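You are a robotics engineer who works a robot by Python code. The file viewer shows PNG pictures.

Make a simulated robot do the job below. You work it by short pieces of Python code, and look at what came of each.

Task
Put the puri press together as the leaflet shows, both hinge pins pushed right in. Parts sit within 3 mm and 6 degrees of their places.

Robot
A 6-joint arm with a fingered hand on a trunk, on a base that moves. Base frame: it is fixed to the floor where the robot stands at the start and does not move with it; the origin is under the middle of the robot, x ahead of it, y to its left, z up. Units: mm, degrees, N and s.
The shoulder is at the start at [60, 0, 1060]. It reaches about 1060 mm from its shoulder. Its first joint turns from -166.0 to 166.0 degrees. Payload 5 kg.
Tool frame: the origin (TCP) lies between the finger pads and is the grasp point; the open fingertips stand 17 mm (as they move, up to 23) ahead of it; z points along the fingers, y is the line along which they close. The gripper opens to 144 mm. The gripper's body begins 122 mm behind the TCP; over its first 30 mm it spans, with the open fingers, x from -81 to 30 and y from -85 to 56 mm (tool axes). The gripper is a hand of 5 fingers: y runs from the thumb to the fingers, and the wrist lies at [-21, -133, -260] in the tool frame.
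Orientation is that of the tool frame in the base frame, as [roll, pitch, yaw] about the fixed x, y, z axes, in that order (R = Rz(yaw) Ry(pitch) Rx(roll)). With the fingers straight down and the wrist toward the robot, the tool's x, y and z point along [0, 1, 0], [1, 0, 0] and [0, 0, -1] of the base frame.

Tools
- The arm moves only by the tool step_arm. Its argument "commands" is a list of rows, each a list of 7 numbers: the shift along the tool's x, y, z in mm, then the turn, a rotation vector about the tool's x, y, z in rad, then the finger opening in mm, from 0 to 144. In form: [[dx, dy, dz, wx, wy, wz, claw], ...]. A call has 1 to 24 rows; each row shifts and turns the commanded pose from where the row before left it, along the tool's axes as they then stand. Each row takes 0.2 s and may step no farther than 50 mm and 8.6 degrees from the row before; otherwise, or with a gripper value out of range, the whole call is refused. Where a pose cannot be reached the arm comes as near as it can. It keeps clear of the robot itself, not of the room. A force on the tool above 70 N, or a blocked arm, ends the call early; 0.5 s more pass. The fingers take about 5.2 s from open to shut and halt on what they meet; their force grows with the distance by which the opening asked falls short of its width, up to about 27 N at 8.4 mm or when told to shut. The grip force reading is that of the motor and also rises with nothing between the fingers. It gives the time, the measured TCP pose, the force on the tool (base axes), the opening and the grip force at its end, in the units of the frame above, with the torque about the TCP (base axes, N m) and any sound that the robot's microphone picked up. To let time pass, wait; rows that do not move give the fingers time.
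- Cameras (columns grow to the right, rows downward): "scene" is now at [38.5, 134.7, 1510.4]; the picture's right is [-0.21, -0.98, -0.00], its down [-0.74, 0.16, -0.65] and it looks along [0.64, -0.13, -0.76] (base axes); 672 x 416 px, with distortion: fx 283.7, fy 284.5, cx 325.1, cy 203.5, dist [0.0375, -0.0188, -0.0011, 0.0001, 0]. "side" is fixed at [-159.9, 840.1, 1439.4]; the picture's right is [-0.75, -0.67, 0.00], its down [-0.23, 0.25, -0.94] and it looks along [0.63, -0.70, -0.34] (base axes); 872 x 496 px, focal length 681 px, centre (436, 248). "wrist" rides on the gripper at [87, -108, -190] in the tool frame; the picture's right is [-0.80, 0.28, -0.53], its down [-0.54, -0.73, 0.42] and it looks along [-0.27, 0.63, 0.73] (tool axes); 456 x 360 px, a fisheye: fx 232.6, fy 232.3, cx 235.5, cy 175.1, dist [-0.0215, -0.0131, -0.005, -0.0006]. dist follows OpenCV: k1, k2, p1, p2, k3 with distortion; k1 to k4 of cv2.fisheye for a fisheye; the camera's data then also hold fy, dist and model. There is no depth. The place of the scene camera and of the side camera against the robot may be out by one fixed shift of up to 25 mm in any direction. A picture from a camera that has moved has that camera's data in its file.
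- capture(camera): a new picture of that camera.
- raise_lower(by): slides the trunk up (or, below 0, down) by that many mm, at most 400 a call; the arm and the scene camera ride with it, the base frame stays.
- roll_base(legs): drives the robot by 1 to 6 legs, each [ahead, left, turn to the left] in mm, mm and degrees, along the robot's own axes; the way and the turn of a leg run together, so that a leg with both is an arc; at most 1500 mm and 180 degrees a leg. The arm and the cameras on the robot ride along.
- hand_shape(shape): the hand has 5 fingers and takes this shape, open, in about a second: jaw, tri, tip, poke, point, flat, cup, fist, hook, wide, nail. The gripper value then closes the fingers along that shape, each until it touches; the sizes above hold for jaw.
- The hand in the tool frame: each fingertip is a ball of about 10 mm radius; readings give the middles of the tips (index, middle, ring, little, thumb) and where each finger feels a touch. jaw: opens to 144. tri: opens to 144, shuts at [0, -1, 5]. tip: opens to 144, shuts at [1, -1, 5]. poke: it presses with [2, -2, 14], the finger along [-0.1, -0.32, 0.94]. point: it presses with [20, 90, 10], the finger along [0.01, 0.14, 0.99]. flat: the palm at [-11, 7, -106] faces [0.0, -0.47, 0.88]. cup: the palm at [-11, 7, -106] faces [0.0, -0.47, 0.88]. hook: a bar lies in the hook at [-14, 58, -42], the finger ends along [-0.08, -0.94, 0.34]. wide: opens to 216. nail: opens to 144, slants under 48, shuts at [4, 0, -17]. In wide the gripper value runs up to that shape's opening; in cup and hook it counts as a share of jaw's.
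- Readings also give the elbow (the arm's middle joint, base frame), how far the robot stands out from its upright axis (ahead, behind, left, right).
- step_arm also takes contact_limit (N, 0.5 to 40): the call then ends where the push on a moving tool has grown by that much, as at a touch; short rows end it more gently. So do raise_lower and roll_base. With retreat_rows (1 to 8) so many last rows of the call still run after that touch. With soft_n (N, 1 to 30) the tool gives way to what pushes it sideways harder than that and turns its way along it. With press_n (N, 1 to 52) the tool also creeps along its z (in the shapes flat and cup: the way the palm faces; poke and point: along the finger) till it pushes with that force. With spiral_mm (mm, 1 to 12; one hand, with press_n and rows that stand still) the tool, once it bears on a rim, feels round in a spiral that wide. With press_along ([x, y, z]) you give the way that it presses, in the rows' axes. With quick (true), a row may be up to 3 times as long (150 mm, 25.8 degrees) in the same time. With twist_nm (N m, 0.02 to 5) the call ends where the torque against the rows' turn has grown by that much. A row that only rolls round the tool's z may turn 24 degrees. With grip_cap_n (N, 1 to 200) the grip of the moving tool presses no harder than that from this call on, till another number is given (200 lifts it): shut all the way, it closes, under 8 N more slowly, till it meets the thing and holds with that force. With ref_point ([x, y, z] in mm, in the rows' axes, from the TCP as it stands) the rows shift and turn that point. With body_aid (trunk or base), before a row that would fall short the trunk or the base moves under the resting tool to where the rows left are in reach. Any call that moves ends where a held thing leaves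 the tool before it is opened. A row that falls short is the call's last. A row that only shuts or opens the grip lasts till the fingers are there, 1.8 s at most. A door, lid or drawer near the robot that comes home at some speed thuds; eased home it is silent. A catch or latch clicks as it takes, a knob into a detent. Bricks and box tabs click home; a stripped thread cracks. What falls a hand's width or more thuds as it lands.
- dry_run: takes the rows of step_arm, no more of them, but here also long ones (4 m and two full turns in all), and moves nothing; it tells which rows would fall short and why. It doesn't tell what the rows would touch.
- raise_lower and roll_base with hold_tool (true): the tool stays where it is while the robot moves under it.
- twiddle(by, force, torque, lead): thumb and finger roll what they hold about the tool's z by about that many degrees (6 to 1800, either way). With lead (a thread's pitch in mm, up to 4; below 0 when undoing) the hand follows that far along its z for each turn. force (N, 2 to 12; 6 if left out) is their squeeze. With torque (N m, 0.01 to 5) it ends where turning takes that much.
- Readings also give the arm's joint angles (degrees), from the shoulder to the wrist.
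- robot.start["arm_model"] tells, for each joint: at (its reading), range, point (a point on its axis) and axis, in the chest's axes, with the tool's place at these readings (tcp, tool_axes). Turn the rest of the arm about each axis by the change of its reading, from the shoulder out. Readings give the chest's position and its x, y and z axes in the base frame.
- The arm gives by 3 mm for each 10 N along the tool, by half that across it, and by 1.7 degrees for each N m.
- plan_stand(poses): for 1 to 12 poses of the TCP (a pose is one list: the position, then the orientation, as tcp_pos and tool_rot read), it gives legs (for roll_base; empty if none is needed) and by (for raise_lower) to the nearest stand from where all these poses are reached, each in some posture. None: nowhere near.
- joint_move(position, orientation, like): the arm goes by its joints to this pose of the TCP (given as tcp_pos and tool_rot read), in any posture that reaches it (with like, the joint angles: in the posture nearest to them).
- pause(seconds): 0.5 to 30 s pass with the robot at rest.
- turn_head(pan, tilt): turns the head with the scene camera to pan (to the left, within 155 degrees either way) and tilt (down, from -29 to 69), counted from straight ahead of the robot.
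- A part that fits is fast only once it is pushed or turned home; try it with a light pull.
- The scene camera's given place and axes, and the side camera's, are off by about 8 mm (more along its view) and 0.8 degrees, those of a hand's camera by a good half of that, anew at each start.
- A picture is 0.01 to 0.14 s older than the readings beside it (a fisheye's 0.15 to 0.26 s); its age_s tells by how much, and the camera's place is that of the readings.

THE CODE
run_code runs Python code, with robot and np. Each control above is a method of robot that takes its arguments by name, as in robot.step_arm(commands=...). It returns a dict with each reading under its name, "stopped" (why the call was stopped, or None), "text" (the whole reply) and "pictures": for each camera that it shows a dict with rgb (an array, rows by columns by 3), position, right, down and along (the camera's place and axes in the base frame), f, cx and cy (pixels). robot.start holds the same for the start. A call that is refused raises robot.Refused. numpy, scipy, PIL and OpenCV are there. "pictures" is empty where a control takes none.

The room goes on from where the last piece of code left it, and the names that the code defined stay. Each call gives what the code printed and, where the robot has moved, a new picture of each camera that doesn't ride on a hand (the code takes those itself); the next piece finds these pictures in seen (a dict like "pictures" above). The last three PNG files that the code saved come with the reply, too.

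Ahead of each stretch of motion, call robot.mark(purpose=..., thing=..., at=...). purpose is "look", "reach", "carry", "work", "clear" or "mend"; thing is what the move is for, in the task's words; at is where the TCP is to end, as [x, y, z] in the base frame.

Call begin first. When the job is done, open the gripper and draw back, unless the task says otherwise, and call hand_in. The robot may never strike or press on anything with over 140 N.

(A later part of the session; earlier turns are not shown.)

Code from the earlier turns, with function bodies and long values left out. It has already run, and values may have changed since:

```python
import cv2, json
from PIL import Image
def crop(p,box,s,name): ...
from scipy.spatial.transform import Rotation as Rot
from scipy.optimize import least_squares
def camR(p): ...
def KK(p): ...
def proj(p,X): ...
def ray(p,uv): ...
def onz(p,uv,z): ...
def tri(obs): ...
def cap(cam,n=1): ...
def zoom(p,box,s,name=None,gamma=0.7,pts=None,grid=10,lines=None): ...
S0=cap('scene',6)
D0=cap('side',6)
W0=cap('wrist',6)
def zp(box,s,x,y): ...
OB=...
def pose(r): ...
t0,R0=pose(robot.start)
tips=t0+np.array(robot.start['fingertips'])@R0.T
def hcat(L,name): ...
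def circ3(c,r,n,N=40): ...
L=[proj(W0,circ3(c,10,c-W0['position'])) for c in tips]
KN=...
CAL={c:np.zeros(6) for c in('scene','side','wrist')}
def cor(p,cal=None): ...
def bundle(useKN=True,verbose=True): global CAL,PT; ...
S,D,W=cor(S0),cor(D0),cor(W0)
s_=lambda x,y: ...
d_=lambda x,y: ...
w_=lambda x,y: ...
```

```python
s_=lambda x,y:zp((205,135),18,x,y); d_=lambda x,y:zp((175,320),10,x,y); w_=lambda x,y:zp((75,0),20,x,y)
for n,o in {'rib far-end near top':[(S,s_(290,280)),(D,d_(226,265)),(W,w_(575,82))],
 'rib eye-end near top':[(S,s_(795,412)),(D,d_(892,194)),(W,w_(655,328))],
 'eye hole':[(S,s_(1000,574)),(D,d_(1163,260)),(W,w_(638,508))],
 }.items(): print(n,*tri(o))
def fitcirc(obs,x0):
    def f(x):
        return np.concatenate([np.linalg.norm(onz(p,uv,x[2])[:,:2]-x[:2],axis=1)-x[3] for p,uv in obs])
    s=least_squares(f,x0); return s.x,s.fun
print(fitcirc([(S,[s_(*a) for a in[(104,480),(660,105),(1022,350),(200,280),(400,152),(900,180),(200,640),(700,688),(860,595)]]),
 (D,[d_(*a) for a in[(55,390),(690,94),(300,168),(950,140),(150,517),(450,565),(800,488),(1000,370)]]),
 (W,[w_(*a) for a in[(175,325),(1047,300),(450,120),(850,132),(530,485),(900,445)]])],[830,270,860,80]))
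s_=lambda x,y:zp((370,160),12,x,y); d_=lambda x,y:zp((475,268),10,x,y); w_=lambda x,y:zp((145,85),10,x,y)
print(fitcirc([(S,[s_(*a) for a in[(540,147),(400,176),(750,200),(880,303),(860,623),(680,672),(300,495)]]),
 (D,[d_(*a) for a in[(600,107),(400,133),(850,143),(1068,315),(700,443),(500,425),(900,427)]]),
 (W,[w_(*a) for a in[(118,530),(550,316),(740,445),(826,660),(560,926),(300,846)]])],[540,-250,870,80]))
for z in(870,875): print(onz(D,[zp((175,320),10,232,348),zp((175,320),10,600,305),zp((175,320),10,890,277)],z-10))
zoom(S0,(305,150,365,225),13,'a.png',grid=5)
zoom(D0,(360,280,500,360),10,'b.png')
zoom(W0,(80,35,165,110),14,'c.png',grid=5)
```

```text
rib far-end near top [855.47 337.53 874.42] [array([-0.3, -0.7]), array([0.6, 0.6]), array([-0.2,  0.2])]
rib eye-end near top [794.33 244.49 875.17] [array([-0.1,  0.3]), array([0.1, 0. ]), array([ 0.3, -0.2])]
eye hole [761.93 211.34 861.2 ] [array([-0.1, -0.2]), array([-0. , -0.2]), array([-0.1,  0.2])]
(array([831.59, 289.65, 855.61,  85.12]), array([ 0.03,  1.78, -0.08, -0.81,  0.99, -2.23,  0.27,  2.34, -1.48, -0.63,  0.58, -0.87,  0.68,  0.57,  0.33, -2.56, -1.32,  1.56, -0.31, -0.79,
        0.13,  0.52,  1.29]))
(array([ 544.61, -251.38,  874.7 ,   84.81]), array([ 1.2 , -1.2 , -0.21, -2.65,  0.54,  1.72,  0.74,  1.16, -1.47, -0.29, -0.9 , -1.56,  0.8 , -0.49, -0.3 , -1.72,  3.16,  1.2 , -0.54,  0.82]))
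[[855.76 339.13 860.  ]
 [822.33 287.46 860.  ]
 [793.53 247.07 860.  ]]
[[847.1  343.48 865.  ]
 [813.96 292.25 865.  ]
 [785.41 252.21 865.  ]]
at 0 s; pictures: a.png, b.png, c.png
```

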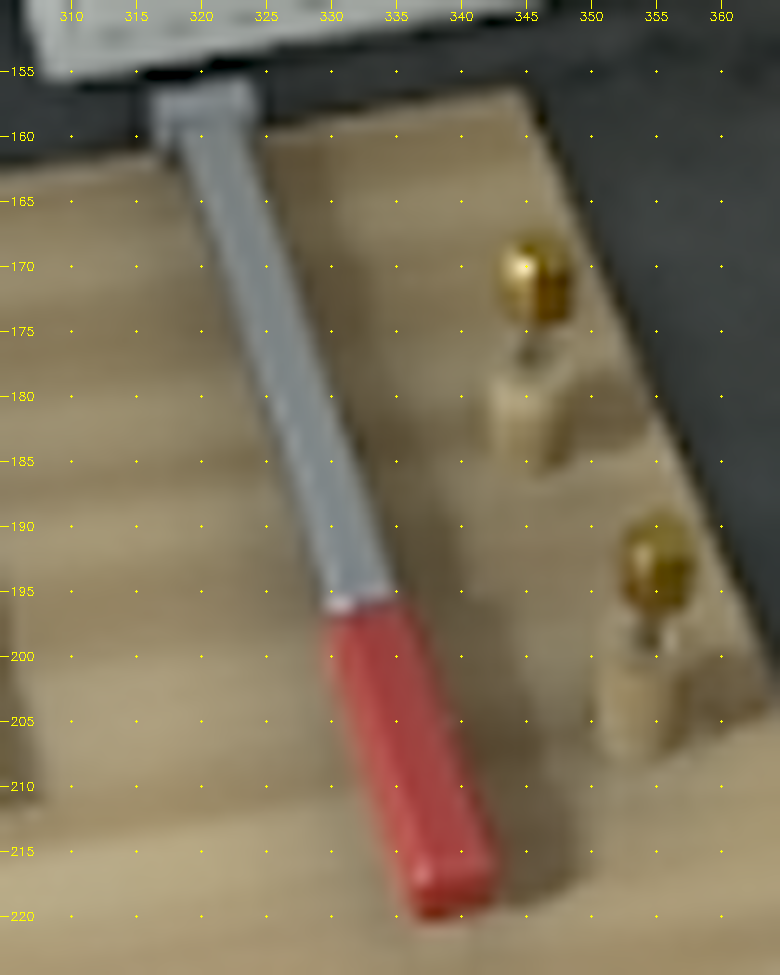

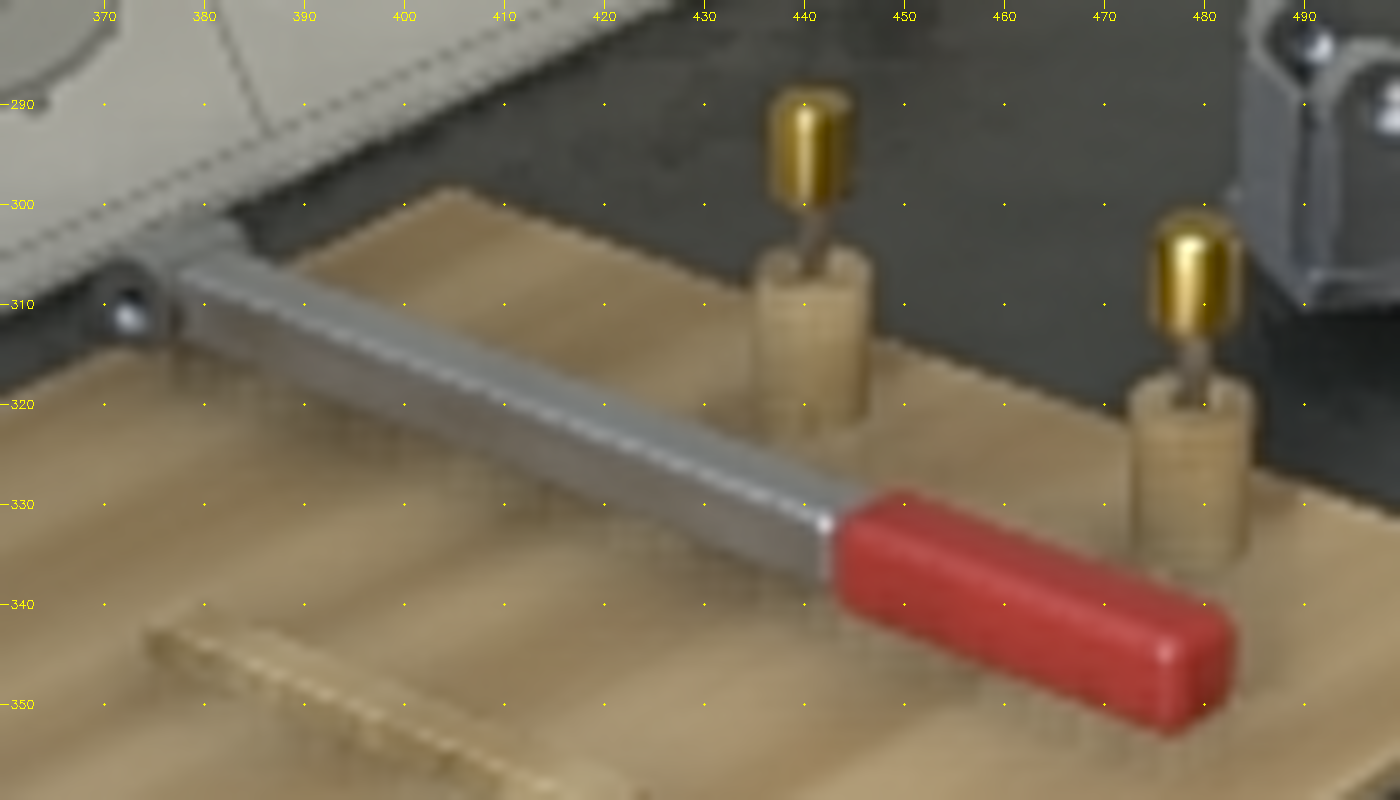

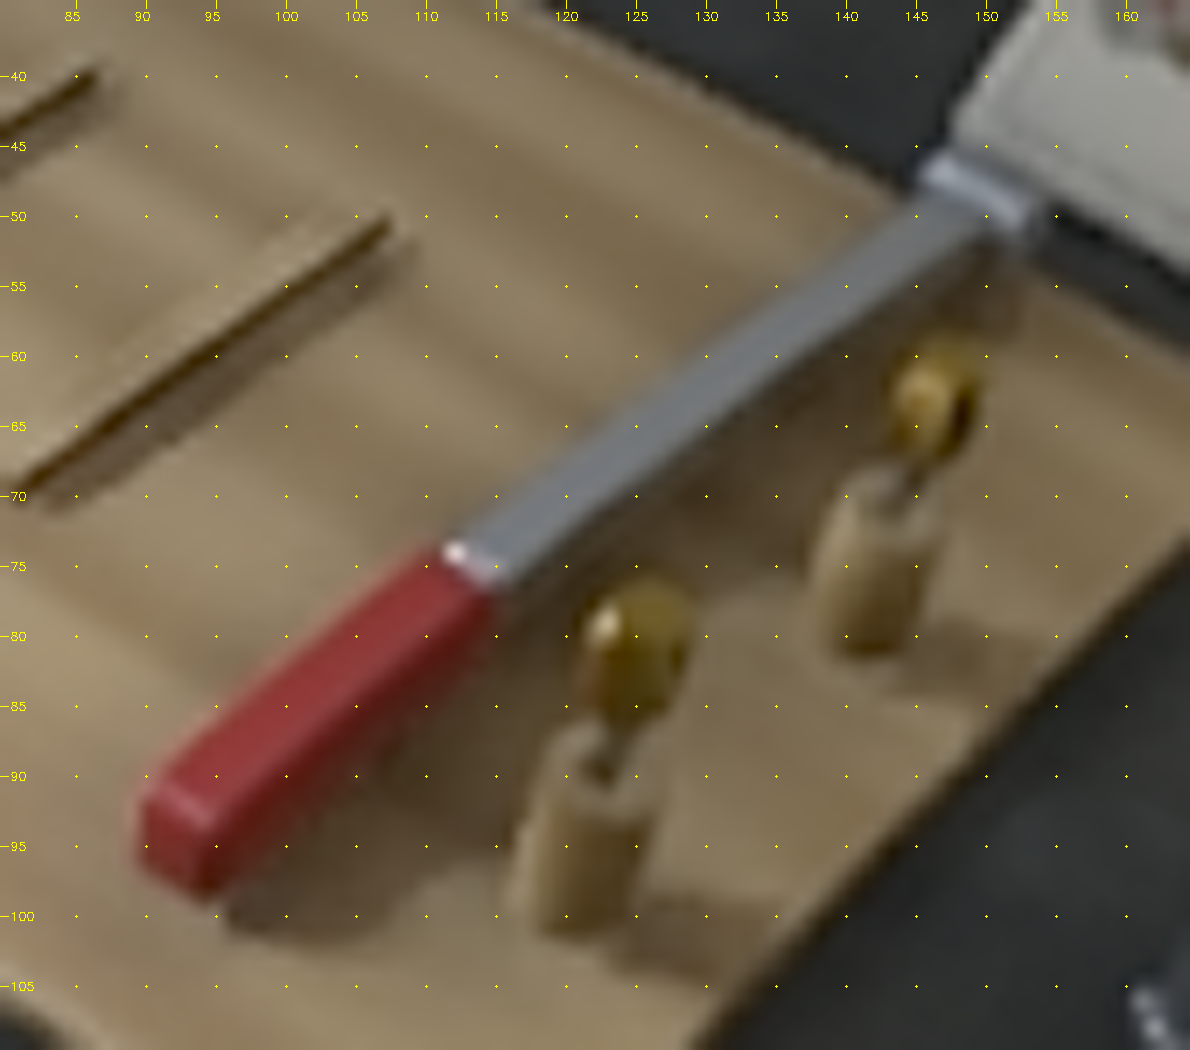

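```python
AM=robot.start['arm_model']; CH=np.array(robot.start['chest position'])
def fk(q,full=False):
    R=np.eye(3); t=np.zeros(3); pts=[]
    for i in range(7):
        p=np.array(AM['point'][i]); pts.append(R@p+t+CH)
        if i==2: continue
        a=np.array(AM['axis'][i]); a/=np.linalg.norm(a); Ri=Rot.from_rotvec(a*np.radians(q[i]-AM['at'][i])).as_matrix()
        t=t+R@(p-Ri@p); R=R@Ri
    T=R@np.array(AM['tcp'])+t+CH; RR=R@np.array(AM['tool_axes']).T
    return (T,RR,np.array(pts)) if full else (T,RR)
def ik(t,R,q0):
    idx=[0,1,3,4,5,6]
    def f(x):
        q=np.zeros(7); q[idx]=x; T,RR=fk(q); return np.r_[T-t,300*Rot.from_matrix(RR@R.T).as_rotvec()]
    s=least_squares(f,np.array(q0,float)[idx]); q=np.zeros(7); q[idx]=s.x; return q,np.linalg.norm(s.fun)
def Rdown(ang): # tool y along heading ang
    a=np.radians(ang); y=np.array([np.cos(a),np.sin(a),0]); z=np.array([0,0,-1.]); return np.stack([np.cross(y,z),y,z],1)
def rx(a): return Rot.from_euler('x',a,degrees=True).as_matrix()
def ry(a): return Rot.from_euler('y',a,degrees=True).as_matrix()
def rz(a): return Rot.from_euler('z',a,degrees=True).as_matrix()
from scipy.spatial.transform import Slerp
from scipy.interpolate import PchipInterpolator
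def path(way,v=35,w=6.5,ease=True):
    P=np.array([p for p,R in way],float); Rs=Rot.from_matrix(np.array([R for p,R in way]))
    seg=np.maximum(np.maximum(np.linalg.norm(np.diff(P,axis=0),axis=1)/v,np.degrees((Rs[:-1].inv()*Rs[1:]).magnitude())/w),1e-3)
    s=np.r_[0,np.cumsum(seg)]; n=int(np.ceil(s[-1]))+(2 if ease and s[-1]>1.5 else 0); n=max(n,1)
    wt=np.ones(n)
    if ease and n>=4: wt[0]=wt[-1]=.3; wt[1]=wt[-2]=.7
    u=np.clip(np.r_[0,np.cumsum(wt)]/wt.sum()*s[-1],0,s[-1])
    return list(zip(PchipInterpolator(s,P)(u),Slerp(s,Rs)(u).as_matrix()))
def rows_of(ps,g):
    out=[]
    for (p0,R0_),(p1,R1) in zip(ps[:-1],ps[1:]):
        out.append([float(x) for x in np.r_[R0_.T@(p1-p0),Rot.from_matrix(R0_.T@R1).as_rotvec(),g]])
    return out
last=robot.start; LOG=[]
def show(r):
    print({k:r.get(k) for k in('stopped','time','tcp_pos','tool_rot','ft_force','moment','grip_width','grip_force','fingertips','joint angles')})
    std=set(robot.start.keys())
    ex={k:v for k,v in r.items() if k not in std}
    if ex: print(ex)
def step(rows,quiet=False,**kw):
    global last
    for i in range(0,len(rows),24):
        last=robot.step_arm(commands=rows[i:i+24],**kw); LOG.append({k:v for k,v in last.items() if k!='pictures'})
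        if last['stopped']: break
    if not quiet: show(last)
    return last
def go(way,g,v=35,w=6.5,**kw): return step(rows_of(path([pose(last)]+way,v,w),g),**kw)
def sim(way,q,every=3):
    ps=path(way)
    for i,(p,R) in enumerate(ps):
        q,e=ik(p,R,q)
        if i%every==0 or i==len(ps)-1: print(p.round(),q.round(),round(e,1),'wrist',fk(q,True)[2][5].round(),'elbow',fk(q,True)[2][3].round())
    return q
# counter edge
print(onz(D,[(470,412),(600,322),(700,243)],852)); print(onz(S,[(310,253.5),(400,232),(480,213.5)],852)); print(onz(W,[(20,82),(50,106)],852))
q0=robot.start['joint angles']
q1=sim([(t0,R0),((470,-150,1000),Rdown(-15)),((800,260,960),Rdown(-33)),((831,290,877),Rdown(-33))],q0,5)
q2=sim([((831,290,877),Rdown(-33)),((545,-252,900),Rdown(-30))],q1,6)
d=np.array([.866,-.5,0]); up=np.array([0,0,1.])
Rpro=np.stack([-up,np.cross(d,-up),d],1); Rsh=np.stack([up,np.cross(d,up),d],1)
print('pronated')
q3=sim([((545,-252,900),Rdown(-30)),((545,-50,920),Rdown(30))],q2,6)
q4=sim([((545,-50,980),Rdown(30)),((425,-303,882),Rpro)],q3,3)
q5=sim([((425,-303,882),Rpro),((568,-147,906),Rpro)],q4,30)
print('handshake')
q3=sim([((545,-252,900),Rdown(-30)),((545,-50,920),Rdown(-60)@ry(-30))],q2,6)
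q4=sim([((545,-50,980),Rdown(-60)@ry(-30)),((425,-303,882),Rsh@ry(-30))],q3,3)
q5=sim([((425,-303,882),Rsh@ry(-30)),((568,-147,906),Rsh@ry(-30))],q4,30)
```

```text
[[ 402.66  146.84  852.  ]
 [ 411.15 -263.75  852.  ]
 [ 450.85 -853.14  852.  ]]
[[ 415.32   99.46  852.  ]
 [ 434.75 -154.95  852.  ]
 [ 452.29 -402.41  852.  ]]
[[419.05 219.17 852.  ]
 [423.76  73.35 852.  ]]
[ 322. -322. 1075.] [  69.  -12.    0.  119.   17.   76. -105.] 0.0 wrist [ 189. -343. 1335.] elbow [  46.   35. 1414.]
[ 407. -224. 1024.] [ 47. -20.   0. 133.  21.  49. -71.] 0.0 wrist [ 272. -225. 1284.] elbow [   2.   61. 1405.]
[516. -94. 992.] [ 13. -14.   0. 132. -14.  29.   2.] 0.0 wrist [ 382.  -74. 1253.] elbow [  12.   11. 1412.]
[635.  58. 984.] [-12.   6.   0. 113. -47.  41.  50.] 0.0 wrist [ 504.   91. 1244.] elbow [ 133.   15. 1408.]
[745. 197. 974.] [-24.  30.   0.  81. -54.  60.  56.] 0.0 wrist [ 618.  243. 1234.] elbow [ 254.   84. 1346.]
[821. 281. 915.] [-28.  55.   0.  48. -57.  73.  54.] 0.0 wrist [ 697.  335. 1175.] elbow [ 336.  145. 1231.]
[831. 290. 877.] [-28.  60.   0.  44. -57.  72.  55.] 0.0 wrist [ 707.  345. 1137.] elbow [ 348.  153. 1201.]
[831. 290. 877.] [-28.  60.   0.  44. -57.  72.  55.] 0.0 wrist [ 707.  345. 1137.] elbow [ 348.  153. 1201.]
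[752. 139. 883.] [-19.  34.   0.  88. -57.  48.  68.] 0.0 wrist [ 627.  192. 1144.] elbow [ 279.   74. 1330.]
[656. -41. 891.] [ -1.  16.   0. 115. -57.  29.  66.] 0.0 wrist [ 531.    9. 1151.] elbow [ 195.    2. 1389.]
[ 561. -222.  899.] [ 25.   7.   0. 125. -20.  13.  17.] 0.0 wrist [ 435. -173. 1159.] elbow [ 135.  -35. 1406.]
[ 545. -252.  900.] [ 30.   7.   0. 125.  -5.  13.  -1.] 0.0 wrist [ 419. -204. 1160.] elbow [ 131.  -41. 1406.]
pronated
[ 545. -252.  900.] [ 30.   7.   0. 125.  -5.  13.  -1.] 0.0 wrist [ 419. -204. 1160.] elbow [ 131.  -41. 1406.]
[ 545. -151.  910.] [ 26.   3.   0. 128.  41.  24. -73.] 0.0 wrist [ 412. -172. 1170.] elbow [ 111.  -25. 1411.]
[545. -50. 920.] [ 19.   4.   0. 126.  40.  42. -99.] 0.0 wrist [ 440. -135. 1180.] elbow [ 118.  -21. 1410.]
[545. -50. 980.] [ 19.  -1.   0. 122.  30.  49. -91.] 0.0 wrist [ 440. -135. 1240.] elbow [  88.  -10. 1414.]
[529. -84. 967.] [  23.   -7.    0.  131.   41.   40. -108.] 0.0 wrist [ 390. -137. 1219.] elbow [  55.    2. 1416.]
[ 505. -134.  947.] [  30.  -12.    0.  144.   73.   34. -156.] 0.0 wrist [ 315. -148. 1170.] elbow [  27.   19. 1414.]
[ 481. -185.  928.] [  43.   -9.    0.  154.   97.   50. -212.] 0.0 wrist [ 246. -171. 1102.] elbow [  48.   10. 1415.]
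[ 457. -236.  908.] [  59.    9.    0.  155.   90.   79. -258.] 0.0 wrist [ 188. -210. 1021.] elbow [ 108.  -79. 1403.]
[ 433. -286.  889.] [  72.   32.    0.  146.   69.  103. -295.] 0.0 wrist [ 144. -266.  933.] elbow [ 126. -209. 1341.]
[ 425. -303.  882.] [  76.   38.    0.  141.   62.  109. -304.] 0.0 wrist [ 133. -288.  903.] elbow [ 121. -243. 1313.]
[ 425. -303.  882.] [  76.   38.    0.  141.   62.  109. -304.] 0.0 wrist [ 133. -288.  903.] elbow [ 121. -243. 1313.]
[ 568. -147.  906.] [  31.   32.    0.  149.  106.  111. -306.] 0.0 wrist [ 276. -132.  927.] elbow [ 249. -116. 1338.]
handshake
[ 545. -252.  900.] [ 30.   7.   0. 125.  -5.  13.  -1.] 0.0 wrist [ 419. -204. 1160.] elbow [ 131.  -41. 1406.]
[ 545. -108.  914.] [ -5.  14.   0. 115. -68.  67.  61.] 0.0 wrist [ 525.   38. 1168.] elbow [ 182.   10. 1394.]
[545. -50. 920.] [-13.  23.   0. 103. -72.  90.  57.] 0.0 wrist [ 575.  121. 1156.] elbow [ 231.   40. 1369.]
[545. -50. 980.] [-13.  19.   0. 100. -74.  97.  49.] 0.0 wrist [ 575.  121. 1216.] elbow [ 208.   35. 1382.]
[531. -80. 968.] [-11.  12.   0. 110. -73.  88.  66.] 0.0 wrist [ 531.   90. 1207.] elbow [ 172.   21. 1397.]
[ 510. -124.  951.] [ -7.   4.   0. 124. -76.  75.  93.] 0.0 wrist [ 467.   48. 1184.] elbow [ 124.    7. 1410.]
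[ 489. -169.  934.] [ -2.  -1.   0. 137. -85.  65. 122.] 0.0 wrist [ 406.   13. 1149.] elbow [  91.    1. 1414.]
[ 467. -214.  917.] [   3.   -2.    0.  147. -100.   59.  155.] 0.0 wrist [ 354.  -18. 1103.] elbow [  85.   -2. 1415.]
[ 446. -258.  899.] [  10.    3.    0.  153. -121.   61.  191.] 0.0 wrist [ 314.  -45. 1050.] elbow [ 117.  -10. 1411.]
[ 427. -299.  884.] [  16.   14.    0.  155. -140.   70.  219.] 0.0 wrist [289. -67. 999.] elbow [ 176.  -34. 1394.]
[ 425. -303.  882.] [  17.   15.    0.  155. -142.   72.  222.] 0.0 wrist [287. -70. 994.] elbow [ 184.  -38. 1391.]
[ 425. -303.  882.] [  17.   15.    0.  155. -142.   72.  222.] 0.0 wrist [287. -70. 994.] elbow [ 184.  -38. 1391.]
[ 568. -147.  906.] [ -13.   22.    0.  132. -107.   78.  201.] 0.0 wrist [ 430.   86. 1018.] elbow [ 226.   39. 1372.]
at 0 s; pictures: none, as the robot has not moved
```

```python
def capc(cam,n=5):
    p=cap(cam,n); p['cam']=cam; p['tcp']=pose(last); p['tips']=np.array(last['fingertips']); return p
robot.mark(purpose='reach',thing='top plate',at=[829,286,878])
last=robot.hand_shape(shape='tri'); show(last)
go([((500,-110,990),Rdown(-14))],46)
W1=capc('wrist'); S1=capc('scene'); D1=capc('side')
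zoom(W1,(0,0,456,360),3,'a.png',grid=0)
print(last['text'])
```

```text
{'stopped': None, 'time': 0.9, 'tcp_pos': [322.2, -322.2, 1075.5], 'tool_rot': [180.0, 0.0, 89.9], 'ft_force': [0.1, 0.0, 0.9], 'moment': [0.01, 0.01, -0.03], 'grip_width': 143.4, 'grip_force': 0.1, 'fingertips': [[13.1, 82.3, 4.7], [-13.4, 81.6, 6.6], [-36.6, -9.8, -76.1], [-51.9, -13.0, -79.0], [0.0, -82.8, 2.6]], 'joint angles': [69.4, -12.5, 0.0, 119.0, 17.2, 76.1, -105.1]}
{'stopped': None, 'time': 3.7, 'tcp_pos': [499.2, -108.2, 990.9], 'tool_rot': [180.0, 0.2, 76.0], 'ft_force': [0.1, 0.3, 0.4], 'moment': [0.0, 0.02, -0.02], 'grip_width': 45.5, 'grip_force': 0.1, 'fingertips': [[11.6, 32.9, 6.3], [-12.9, 31.6, 5.0], [-35.5, -9.7, -78.3], [-50.4, -11.5, -88.2], [0.0, -34.5, 4.1]], 'joint angles': [17.4, -16.1, 0.0, 134.4, -2.7, 28.7, -14.3]}
{"joints allow a turn about the tool's z of": [0.0, 0.0]}
time: 3.7
tcp_pos: [499.2, -108.2, 990.9]
tool_rot: [180.0, 0.2, 76.0]
ft_force: [0.1, 0.3, 0.4]
moment: [0.0, 0.02, -0.02]
grip_width: 45.5
grip_force: 0.1
shape: tri
fingertips: [[11.6, 32.9, 6.3], [-12.9, 31.6, 5.0], [-35.5, -9.7, -78.3], [-50.4, -11.5, -88.2], [0.0, -34.5, 4.1]]
joint angles: [17.4, -16.1, 0.0, 134.4, -2.7, 28.7, -14.3]
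elbow: [-0.9, 17.1, 1412.1]
joints allow a turn about the tool's z of: [0.0, 0.0]
trunk travel left (down, up): [-469.0, 121.0]
robot x, y, heading: [-2.5, -2.2, 0.0]
stands out: [582.0, 319.0, 319.0, 319.0]
chest position: [-0.0, -0.3, 1059.4]
chest axes: [[1.0, 0.0, -0.0003], [0.0, 1.0, -0.0002], [0.0003, 0.0002, 1.0]]
head pan, tilt: [-11.9, 49.4]
at 4 s; pictures: scene, side, a.png
```

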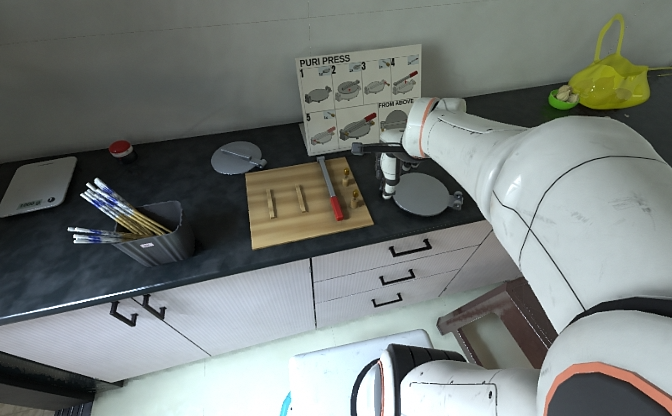

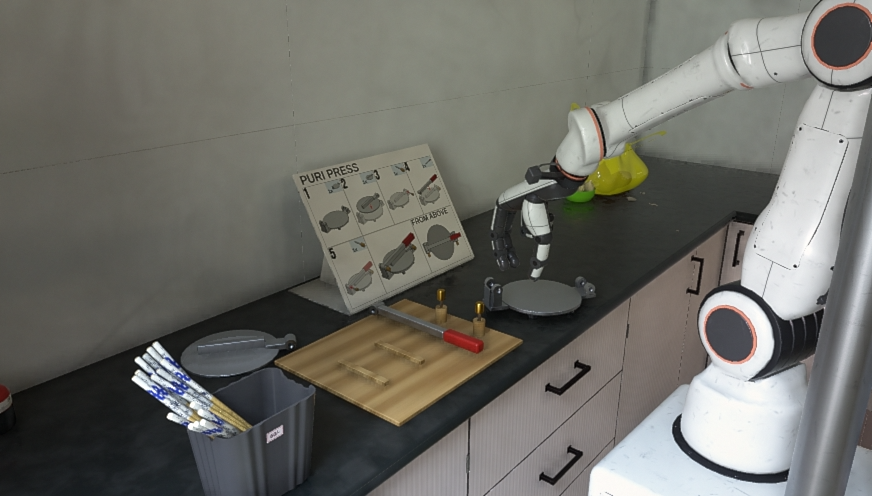

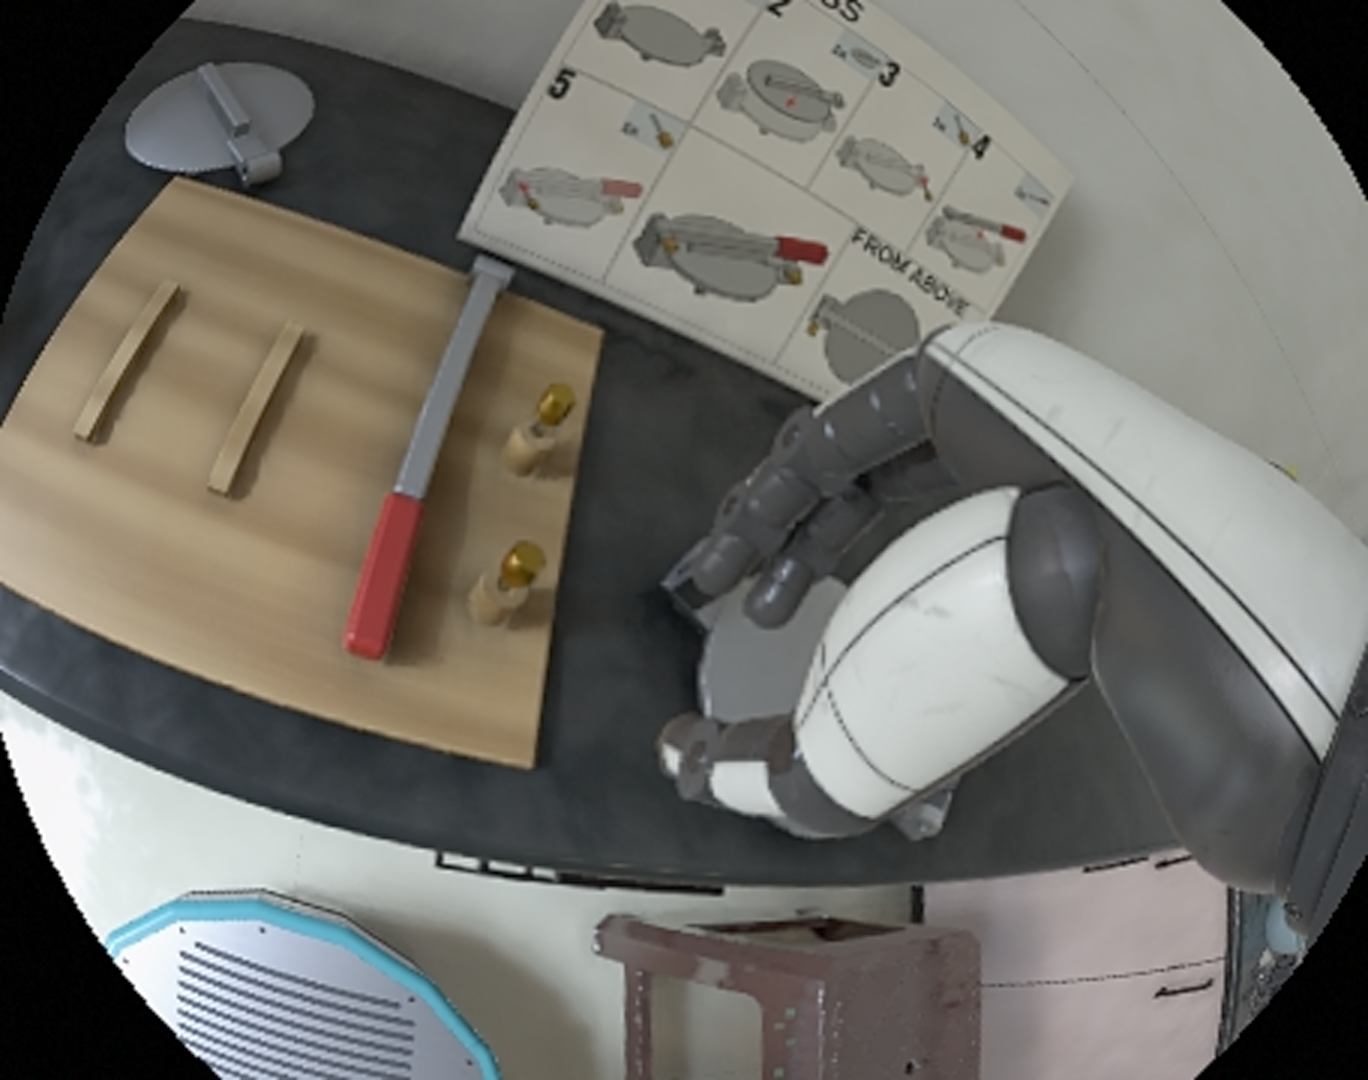

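```python
go([((600,20,985),Rdown(-21)),((782,222,940),Rdown(-33))],46)
W2=capc('wrist'); S2=capc('scene'); D2=capc('side')
zoom(W2,(0,0,456,360),3,'a.png',grid=0)
def tiles(p,names,name,h=7,s=18,ncol=6):
    q=cor(p); out=[]; cen={}
    for n in names:
        uv=proj(q,PT[n])[0]; u,v=np.round(uv).astype(int)
        H,Wd=p['rgb'].shape[:2]
        if not(h<=u<Wd-h-1 and h<=v<H-h-1): continue
        c=zoom(p,(u-h,v-h,u+h+1,v+h+1),s,grid=0,pts=[uv]); cv2.putText(c,n,(3,14),0,.5,(0,255,0),1)
        i=len(out); cen[n]=(u-h,v-h,(i%ncol)*c.shape[1],(i//ncol)*c.shape[0],s); out.append(c)
    while len(out)%ncol: out.append(np.zeros_like(out[0]))
    Image.fromarray(np.vstack([np.hstack(out[i:i+ncol]) for i in range(0,len(out),ncol)])).save(name)
    return lambda n,x,y: zp(cen[n][:2],cen[n][4],x-cen[n][2],y-cen[n][3])
nm=['c_fl','c_fr','c_nr','c_nl','pinfar','pinnear','l_tr','l_red4','l_red6','l_arrow2','l_pin5','l_pin3','l_arr5']
f1=tiles(W1,nm,'b.png',s=15); f2=tiles(W2,nm,'c.png',s=15)
```

```text
{'stopped': None, 'time': 7.9, 'tcp_pos': [780.6, 221.2, 941.2], 'tool_rot': [-179.9, 0.0, 57.1], 'ft_force': [0.0, -0.2, -0.6], 'moment': [0.04, 0.02, 0.0], 'grip_width': 45.6, 'grip_force': 0.0, 'fingertips': [[11.6, 32.9, 6.3], [-12.9, 32.7, 4.4], [-35.5, -9.7, -78.3], [-50.3, -12.1, -86.8], [0.0, -34.5, 4.1]], 'joint angles': [-24.7, 39.9, 0.0, 70.1, -55.8, 64.1, 58.9]}
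{"joints allow a turn about the tool's z of": [40.0, -120.0]}
at 8 s; pictures: scene, side, a.png, b.png, c.png
```

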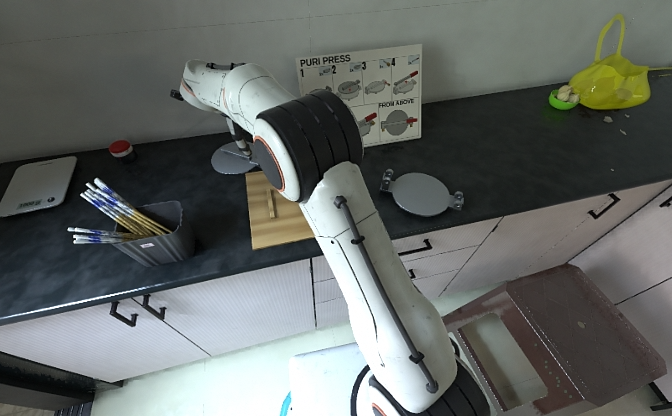

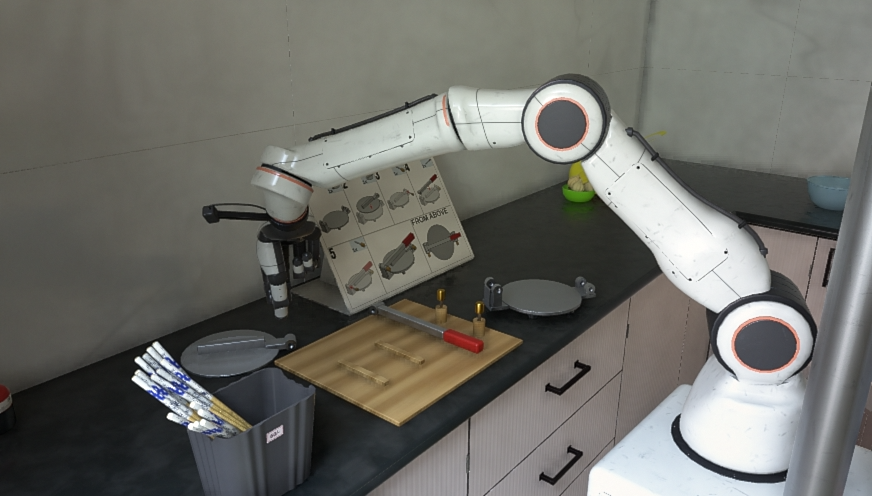

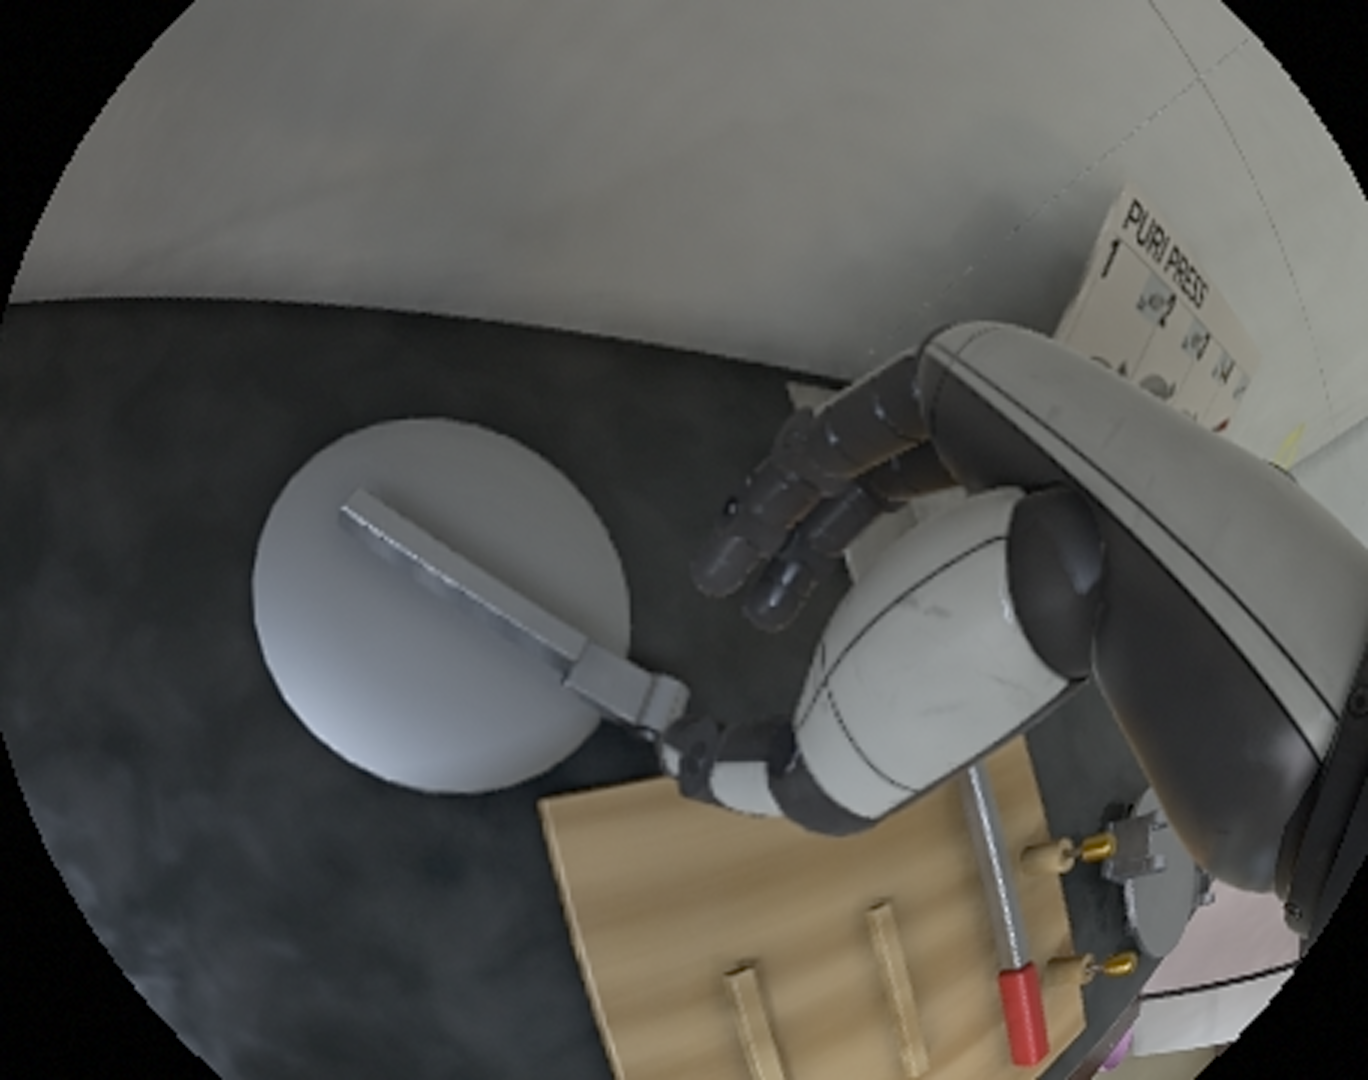

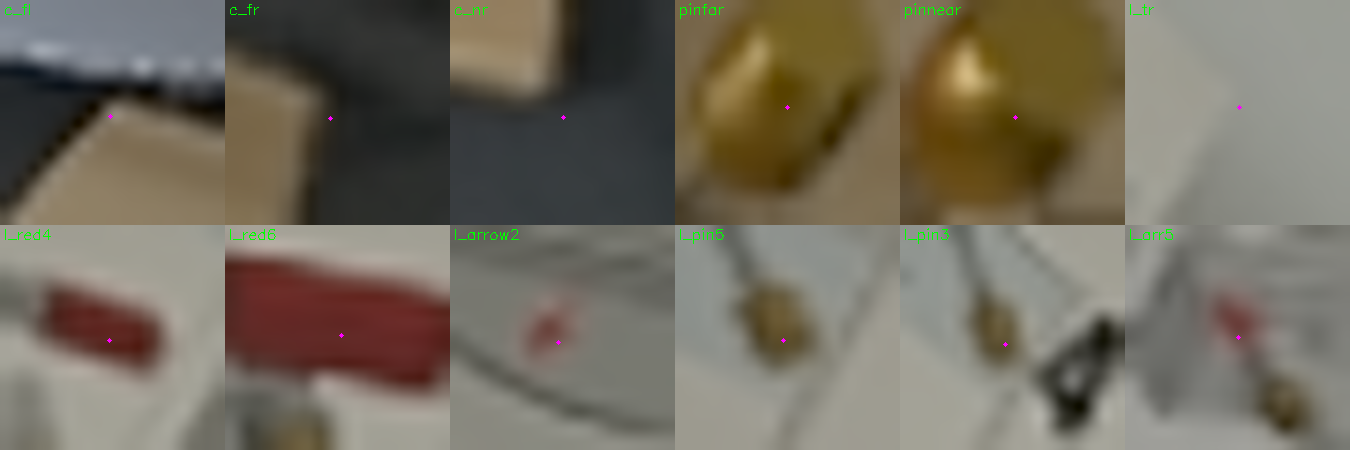

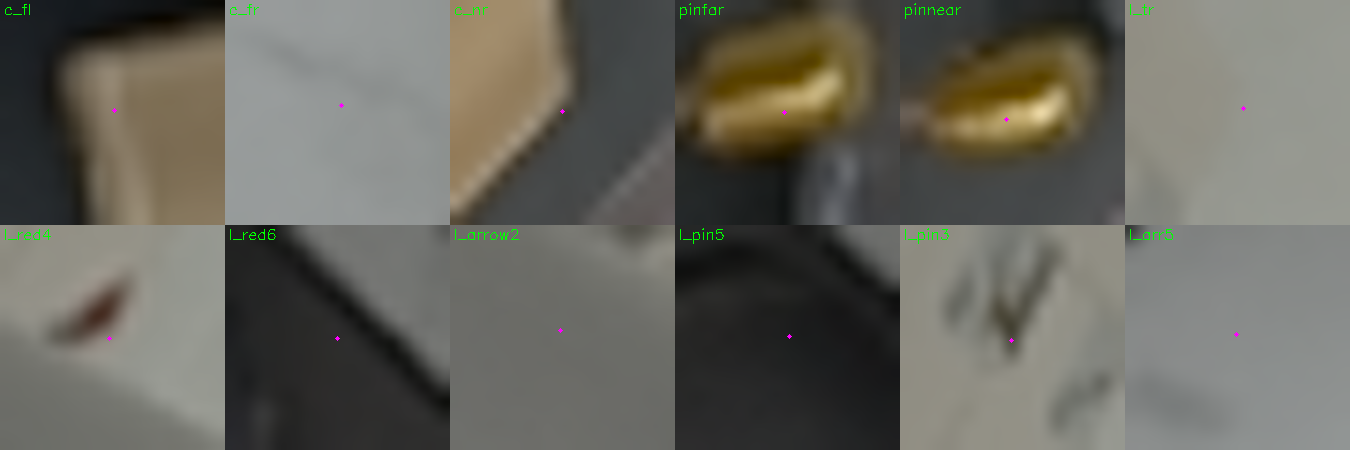

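```python
for n,xy in {'c_fl':(117,93),'c_fr':(331,93),'c_nr':(550,101),'pinfar':(786,85),'pinnear':(1012,92),'l_tr':(1236,95),'l_red4':(103,329),'l_red6':(335,324),'l_arrow2':(550,330),'l_pin5':(778,327),'l_pin3':(997,331),'l_arr5':(1236,321)}.items(): OB[n].append((W1,f1(n,*xy)))
for n,xy in {'c_fl':(103,55),'c_nr':(573,90),'pinfar':(785,85),'pinnear':(1013,97),'l_red4':(103,315)}.items(): OB[n].append((W2,f2(n,*xy)))
OB['l_tl'].append((W2,zp((0,0),3,1128,183)))
OB.pop('redstart')
def cor(p,cal=None,dl=None):
    d=(cal or CAL)[p['cam']]+(p.get('dl',np.zeros(6)) if dl is None else dl); R=camR(p); q=dict(p)
    q['position']=p['position']+R@d[:3]; R2=R@Rot.from_rotvec(np.radians(d[3:])).as_matrix()
    q['right'],q['down'],q['along']=R2.T; return q
def bundle(useKN=True,verbose=True):
    global CAL,PT
    names=list(OB); X0=np.array([tri([(cor(p),uv) for p,uv in OB[n]])[0] for n in names])
    cams=['scene','side','wrist']; pics={}
    for n in names:
        for p,uv in OB[n]: pics[id(p)]=p
    pics=list(pics.values()); m=18+6*len(pics)
    per=[([i for i,n in enumerate(names) for q,uv in OB[n] if q is p],np.array([uv for n in names for q,uv in OB[n] if q is p])) for p in pics]
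    def f(x):
        cal={c:x[6*i:6*i+6] for i,c in enumerate(cams)}; XX=x[m:].reshape(-1,3); X=dict(zip(names,XX)); r=[]; cc={}
        for j,p in enumerate(pics):
            dl=x[18+6*j:24+6*j]; cc[id(p)]=cor(p,cal,dl); r+=list(dl/np.array([.4,.4,.4,.06,.06,.06])*(10 if p['cam']=='side' else 1))
            r+=list(((proj(cc[id(p)],XX[per[j][0]])-per[j][1])/.3).ravel())
        if useKN:
            for p,uv,Y,s in KN: r+=list((proj(cor(p,cal,np.zeros(6)),Y)[0]-uv)/s)
        for c in cams:
            r+=list(cal[c]/(np.array([3.5,3.5,4.5,.35,.35,.35]) if c=='wrist' else np.array([12,12,14,.6,.6,.6])))
        zs=[X[k][2] for k in('c_fl','c_fr','c_nr','c_nl')]; r+=list((np.array(zs)-np.mean(zs))/0.5)
        r+=[(X['pinfar'][2]-X['pinnear'][2])/.5,(X['h1l'][2]-X['h1r'][2])/1,(X['l_tr'][2]-X['l_tl'][2])/1]
        for a,b in(('h1l','h2l'),('h1r','h2r'),('h1l','h3l'),('h1r','h3r')): r+=list((X[a]-X[b])[:2]/1.)
        return np.array(r)
    s=least_squares(f,np.r_[np.concatenate([CAL[c] for c in cams]),np.concatenate([p.get('dl',np.zeros(6)) for p in pics]),X0.ravel()],loss='soft_l1',f_scale=2)
    CAL={c:s.x[6*i:6*i+6] for i,c in enumerate(cams)}; PT=dict(zip(names,s.x[m:].reshape(-1,3)))
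    for j,p in enumerate(pics): p['dl']=s.x[18+6*j:24+6*j]
    sd=np.sqrt(np.diag(np.linalg.inv(s.jac.T@s.jac)))
    print('cost',s.cost,len(s.fun)); 
    for i,c in enumerate(cams): print(c,CAL[c],sd[6*i:6*i+6])
    if verbose:
        for p in pics: print(p['cam'],p['dl'])
        for n in names: print(n,PT[n],[np.round(proj(cor(p),PT[n])[0]-uv,1).tolist() for p,uv in OB[n]])
        for p,uv,Y,s_ in KN: print(p['cam'],proj(cor(p),Y)[0]-uv)
bundle(False,False); bundle()
zoom(W2,(75,130,240,275),8,'a.png',gamma=.9)
zoom(W1,(35,12,112,68),16,'b.png',gamma=.9,grid=5)
zoom(W2,(335,255,415,335),14,'c.png',gamma=.8,grid=5)
```

```text
cost 33.27741730965014 225
scene [ 5.45 -8.95  7.01 -1.23 -0.54 -0.67] [4.13 3.78 4.66 0.15 0.16 0.13]
side [-9.64 -7.34  7.62 -0.12 -0.11 -0.3 ] [5.26 4.08 5.84 0.11 0.15 0.1 ]
wrist [-0.27  1.88 -0.57 -0.4  -0.46  0.31] [3.05 3.09 3.84 0.12 0.11 0.11]
cost 35.60229424921035 239
scene [ 0.93 -5.63  6.15 -1.24 -0.5  -0.59] [2.9  2.29 2.97 0.15 0.15 0.12]
side [-13.57  -3.68   1.84  -0.14  -0.02  -0.25] [3.48 2.72 3.86 0.11 0.13 0.09]
wrist [-5.58  2.5  -1.26 -0.46 -0.44  0.39] [1.3  1.3  2.52 0.11 0.1  0.08]
scene [-0.01  0.01  0.01 -0.01 -0.01 -0.  ]
side [-0.  0.  0. -0. -0. -0.]
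wrist [-0.02 -0.22 -0.11  0.03 -0.02  0.01]
wrist [ 0.2   0.31  0.16 -0.05  0.04 -0.03]
wrist [-0.12 -0.02 -0.08  0.   -0.02  0.03]
c_fl [745.77 262.18 859.  ] [[0.0, -0.4], [-0.4, 0.3], [0.3, -0.1], [-0.1, 0.3], [0.2, 0.1]]
c_fr [761.26 -76.48 859.01] [[0.1, 0.2], [-0.3, -0.1], [0.2, -0.1], [-0.2, 0.4]]
c_nr [472.94 -89.43 858.82] [[-0.0, 0.4], [0.2, -0.0], [0.0, -0.4], [0.3, -0.2], [-0.4, 0.4]]
c_nl [457.16 248.42 858.53] [[0.0, -0.0], [0.0, -0.1], [-0.2, -0.1]]
pinfar [636.32 -46.58 914.8 ] [[0.2, -0.1], [0.0, 0.0], [-0.0, -0.2], [-0.1, 0.0], [0.0, -0.0]]
pinnear [546.76 -51.11 914.92] [[-0.0, -0.1], [0.0, -0.1], [-0.0, 0.2], [-0.1, -0.0], [-0.1, -0.0]]
l_tr [ 967.24 -367.5  1113.31] [[-0.2, -0.1], [0.1, 0.1], [0.2, -0.1], [-0.1, 0.1]]
l_tl [ 944.13   51.79 1113.58] [[-0.1, 0.4], [0.6, 0.1], [-0.0, -0.6]]
l_br [ 815.32 -372.88  854.76] [[-0.5, 0.0], [0.2, 0.0], [0.3, -0.0]]
l_red4 [ 921.06 -340.15 1039.88] [[0.1, 0.0], [-0.2, -0.1], [-0.1, 0.1], [0.0, -0.1], [-0.1, 0.2]]
l_red6 [ 854.04 -182.81  939.4 ] [[0.1, -0.2], [0.1, 0.2], [-0.1, 0.0], [0.1, -0.1]]
l_red7 [ 844.78 -334.26  909.99] [[-0.2, -0.0], [-0.0, -0.2], [-0.1, 0.4]]
l_arrow2 [ 897.8  -113.71 1021.46] [[-0.1, 0.0], [-0.0, 0.1], [-0.0, -0.1], [0.2, -0.0]]
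l_pin5 [858.98 -51.53 959.94] [[-0.0, -0.1], [-0.0, -0.0], [-0.2, 0.2], [0.1, -0.0]]
l_pin3 [ 934.22 -248.42 1073.74] [[0.1, -0.0], [-0.1, 0.0], [-0.2, -0.1], [0.1, 0.1]]
l_arr5 [818.86  19.47 897.78] [[0.1, -0.3], [-0.0, 0.0], [-0.2, 0.0], [-0.0, 0.1]]
h1l [ 428.43 -157.26  736.68] [[-0.0, 0.1], [-0.0, -0.0], [0.1, -0.0]]
h1r [ 434.56 -273.99  736.84] [[-0.0, -0.0], [0.1, 0.1], [-0.1, -0.1]]
h2l [ 428.87 -157.51  526.53] [[0.0, 0.0], [-0.2, -0.1], [-0.3, 0.4]]
h2r [ 434.53 -273.89  527.68] [[0.1, 0.1], [0.0, 0.0], [0.1, -0.2]]
h3l [ 428.48 -157.33  304.85] [[-0.0, -0.0], [-0.0, 0.0]]
h3r [ 434.63 -273.41  303.05] [[0.0, 0.1], [0.2, 0.0]]
wrist [-0.83  0.37]
wrist [-1.22  0.41]
wrist [-0.94 -0.58]
wrist [-0.52  0.12]
scene [ 0.33 -0.48]
side [ 0.14 -0.07]
side [ 1.33 -0.41]
at 8 s; pictures: a.png, b.png, c.png
```

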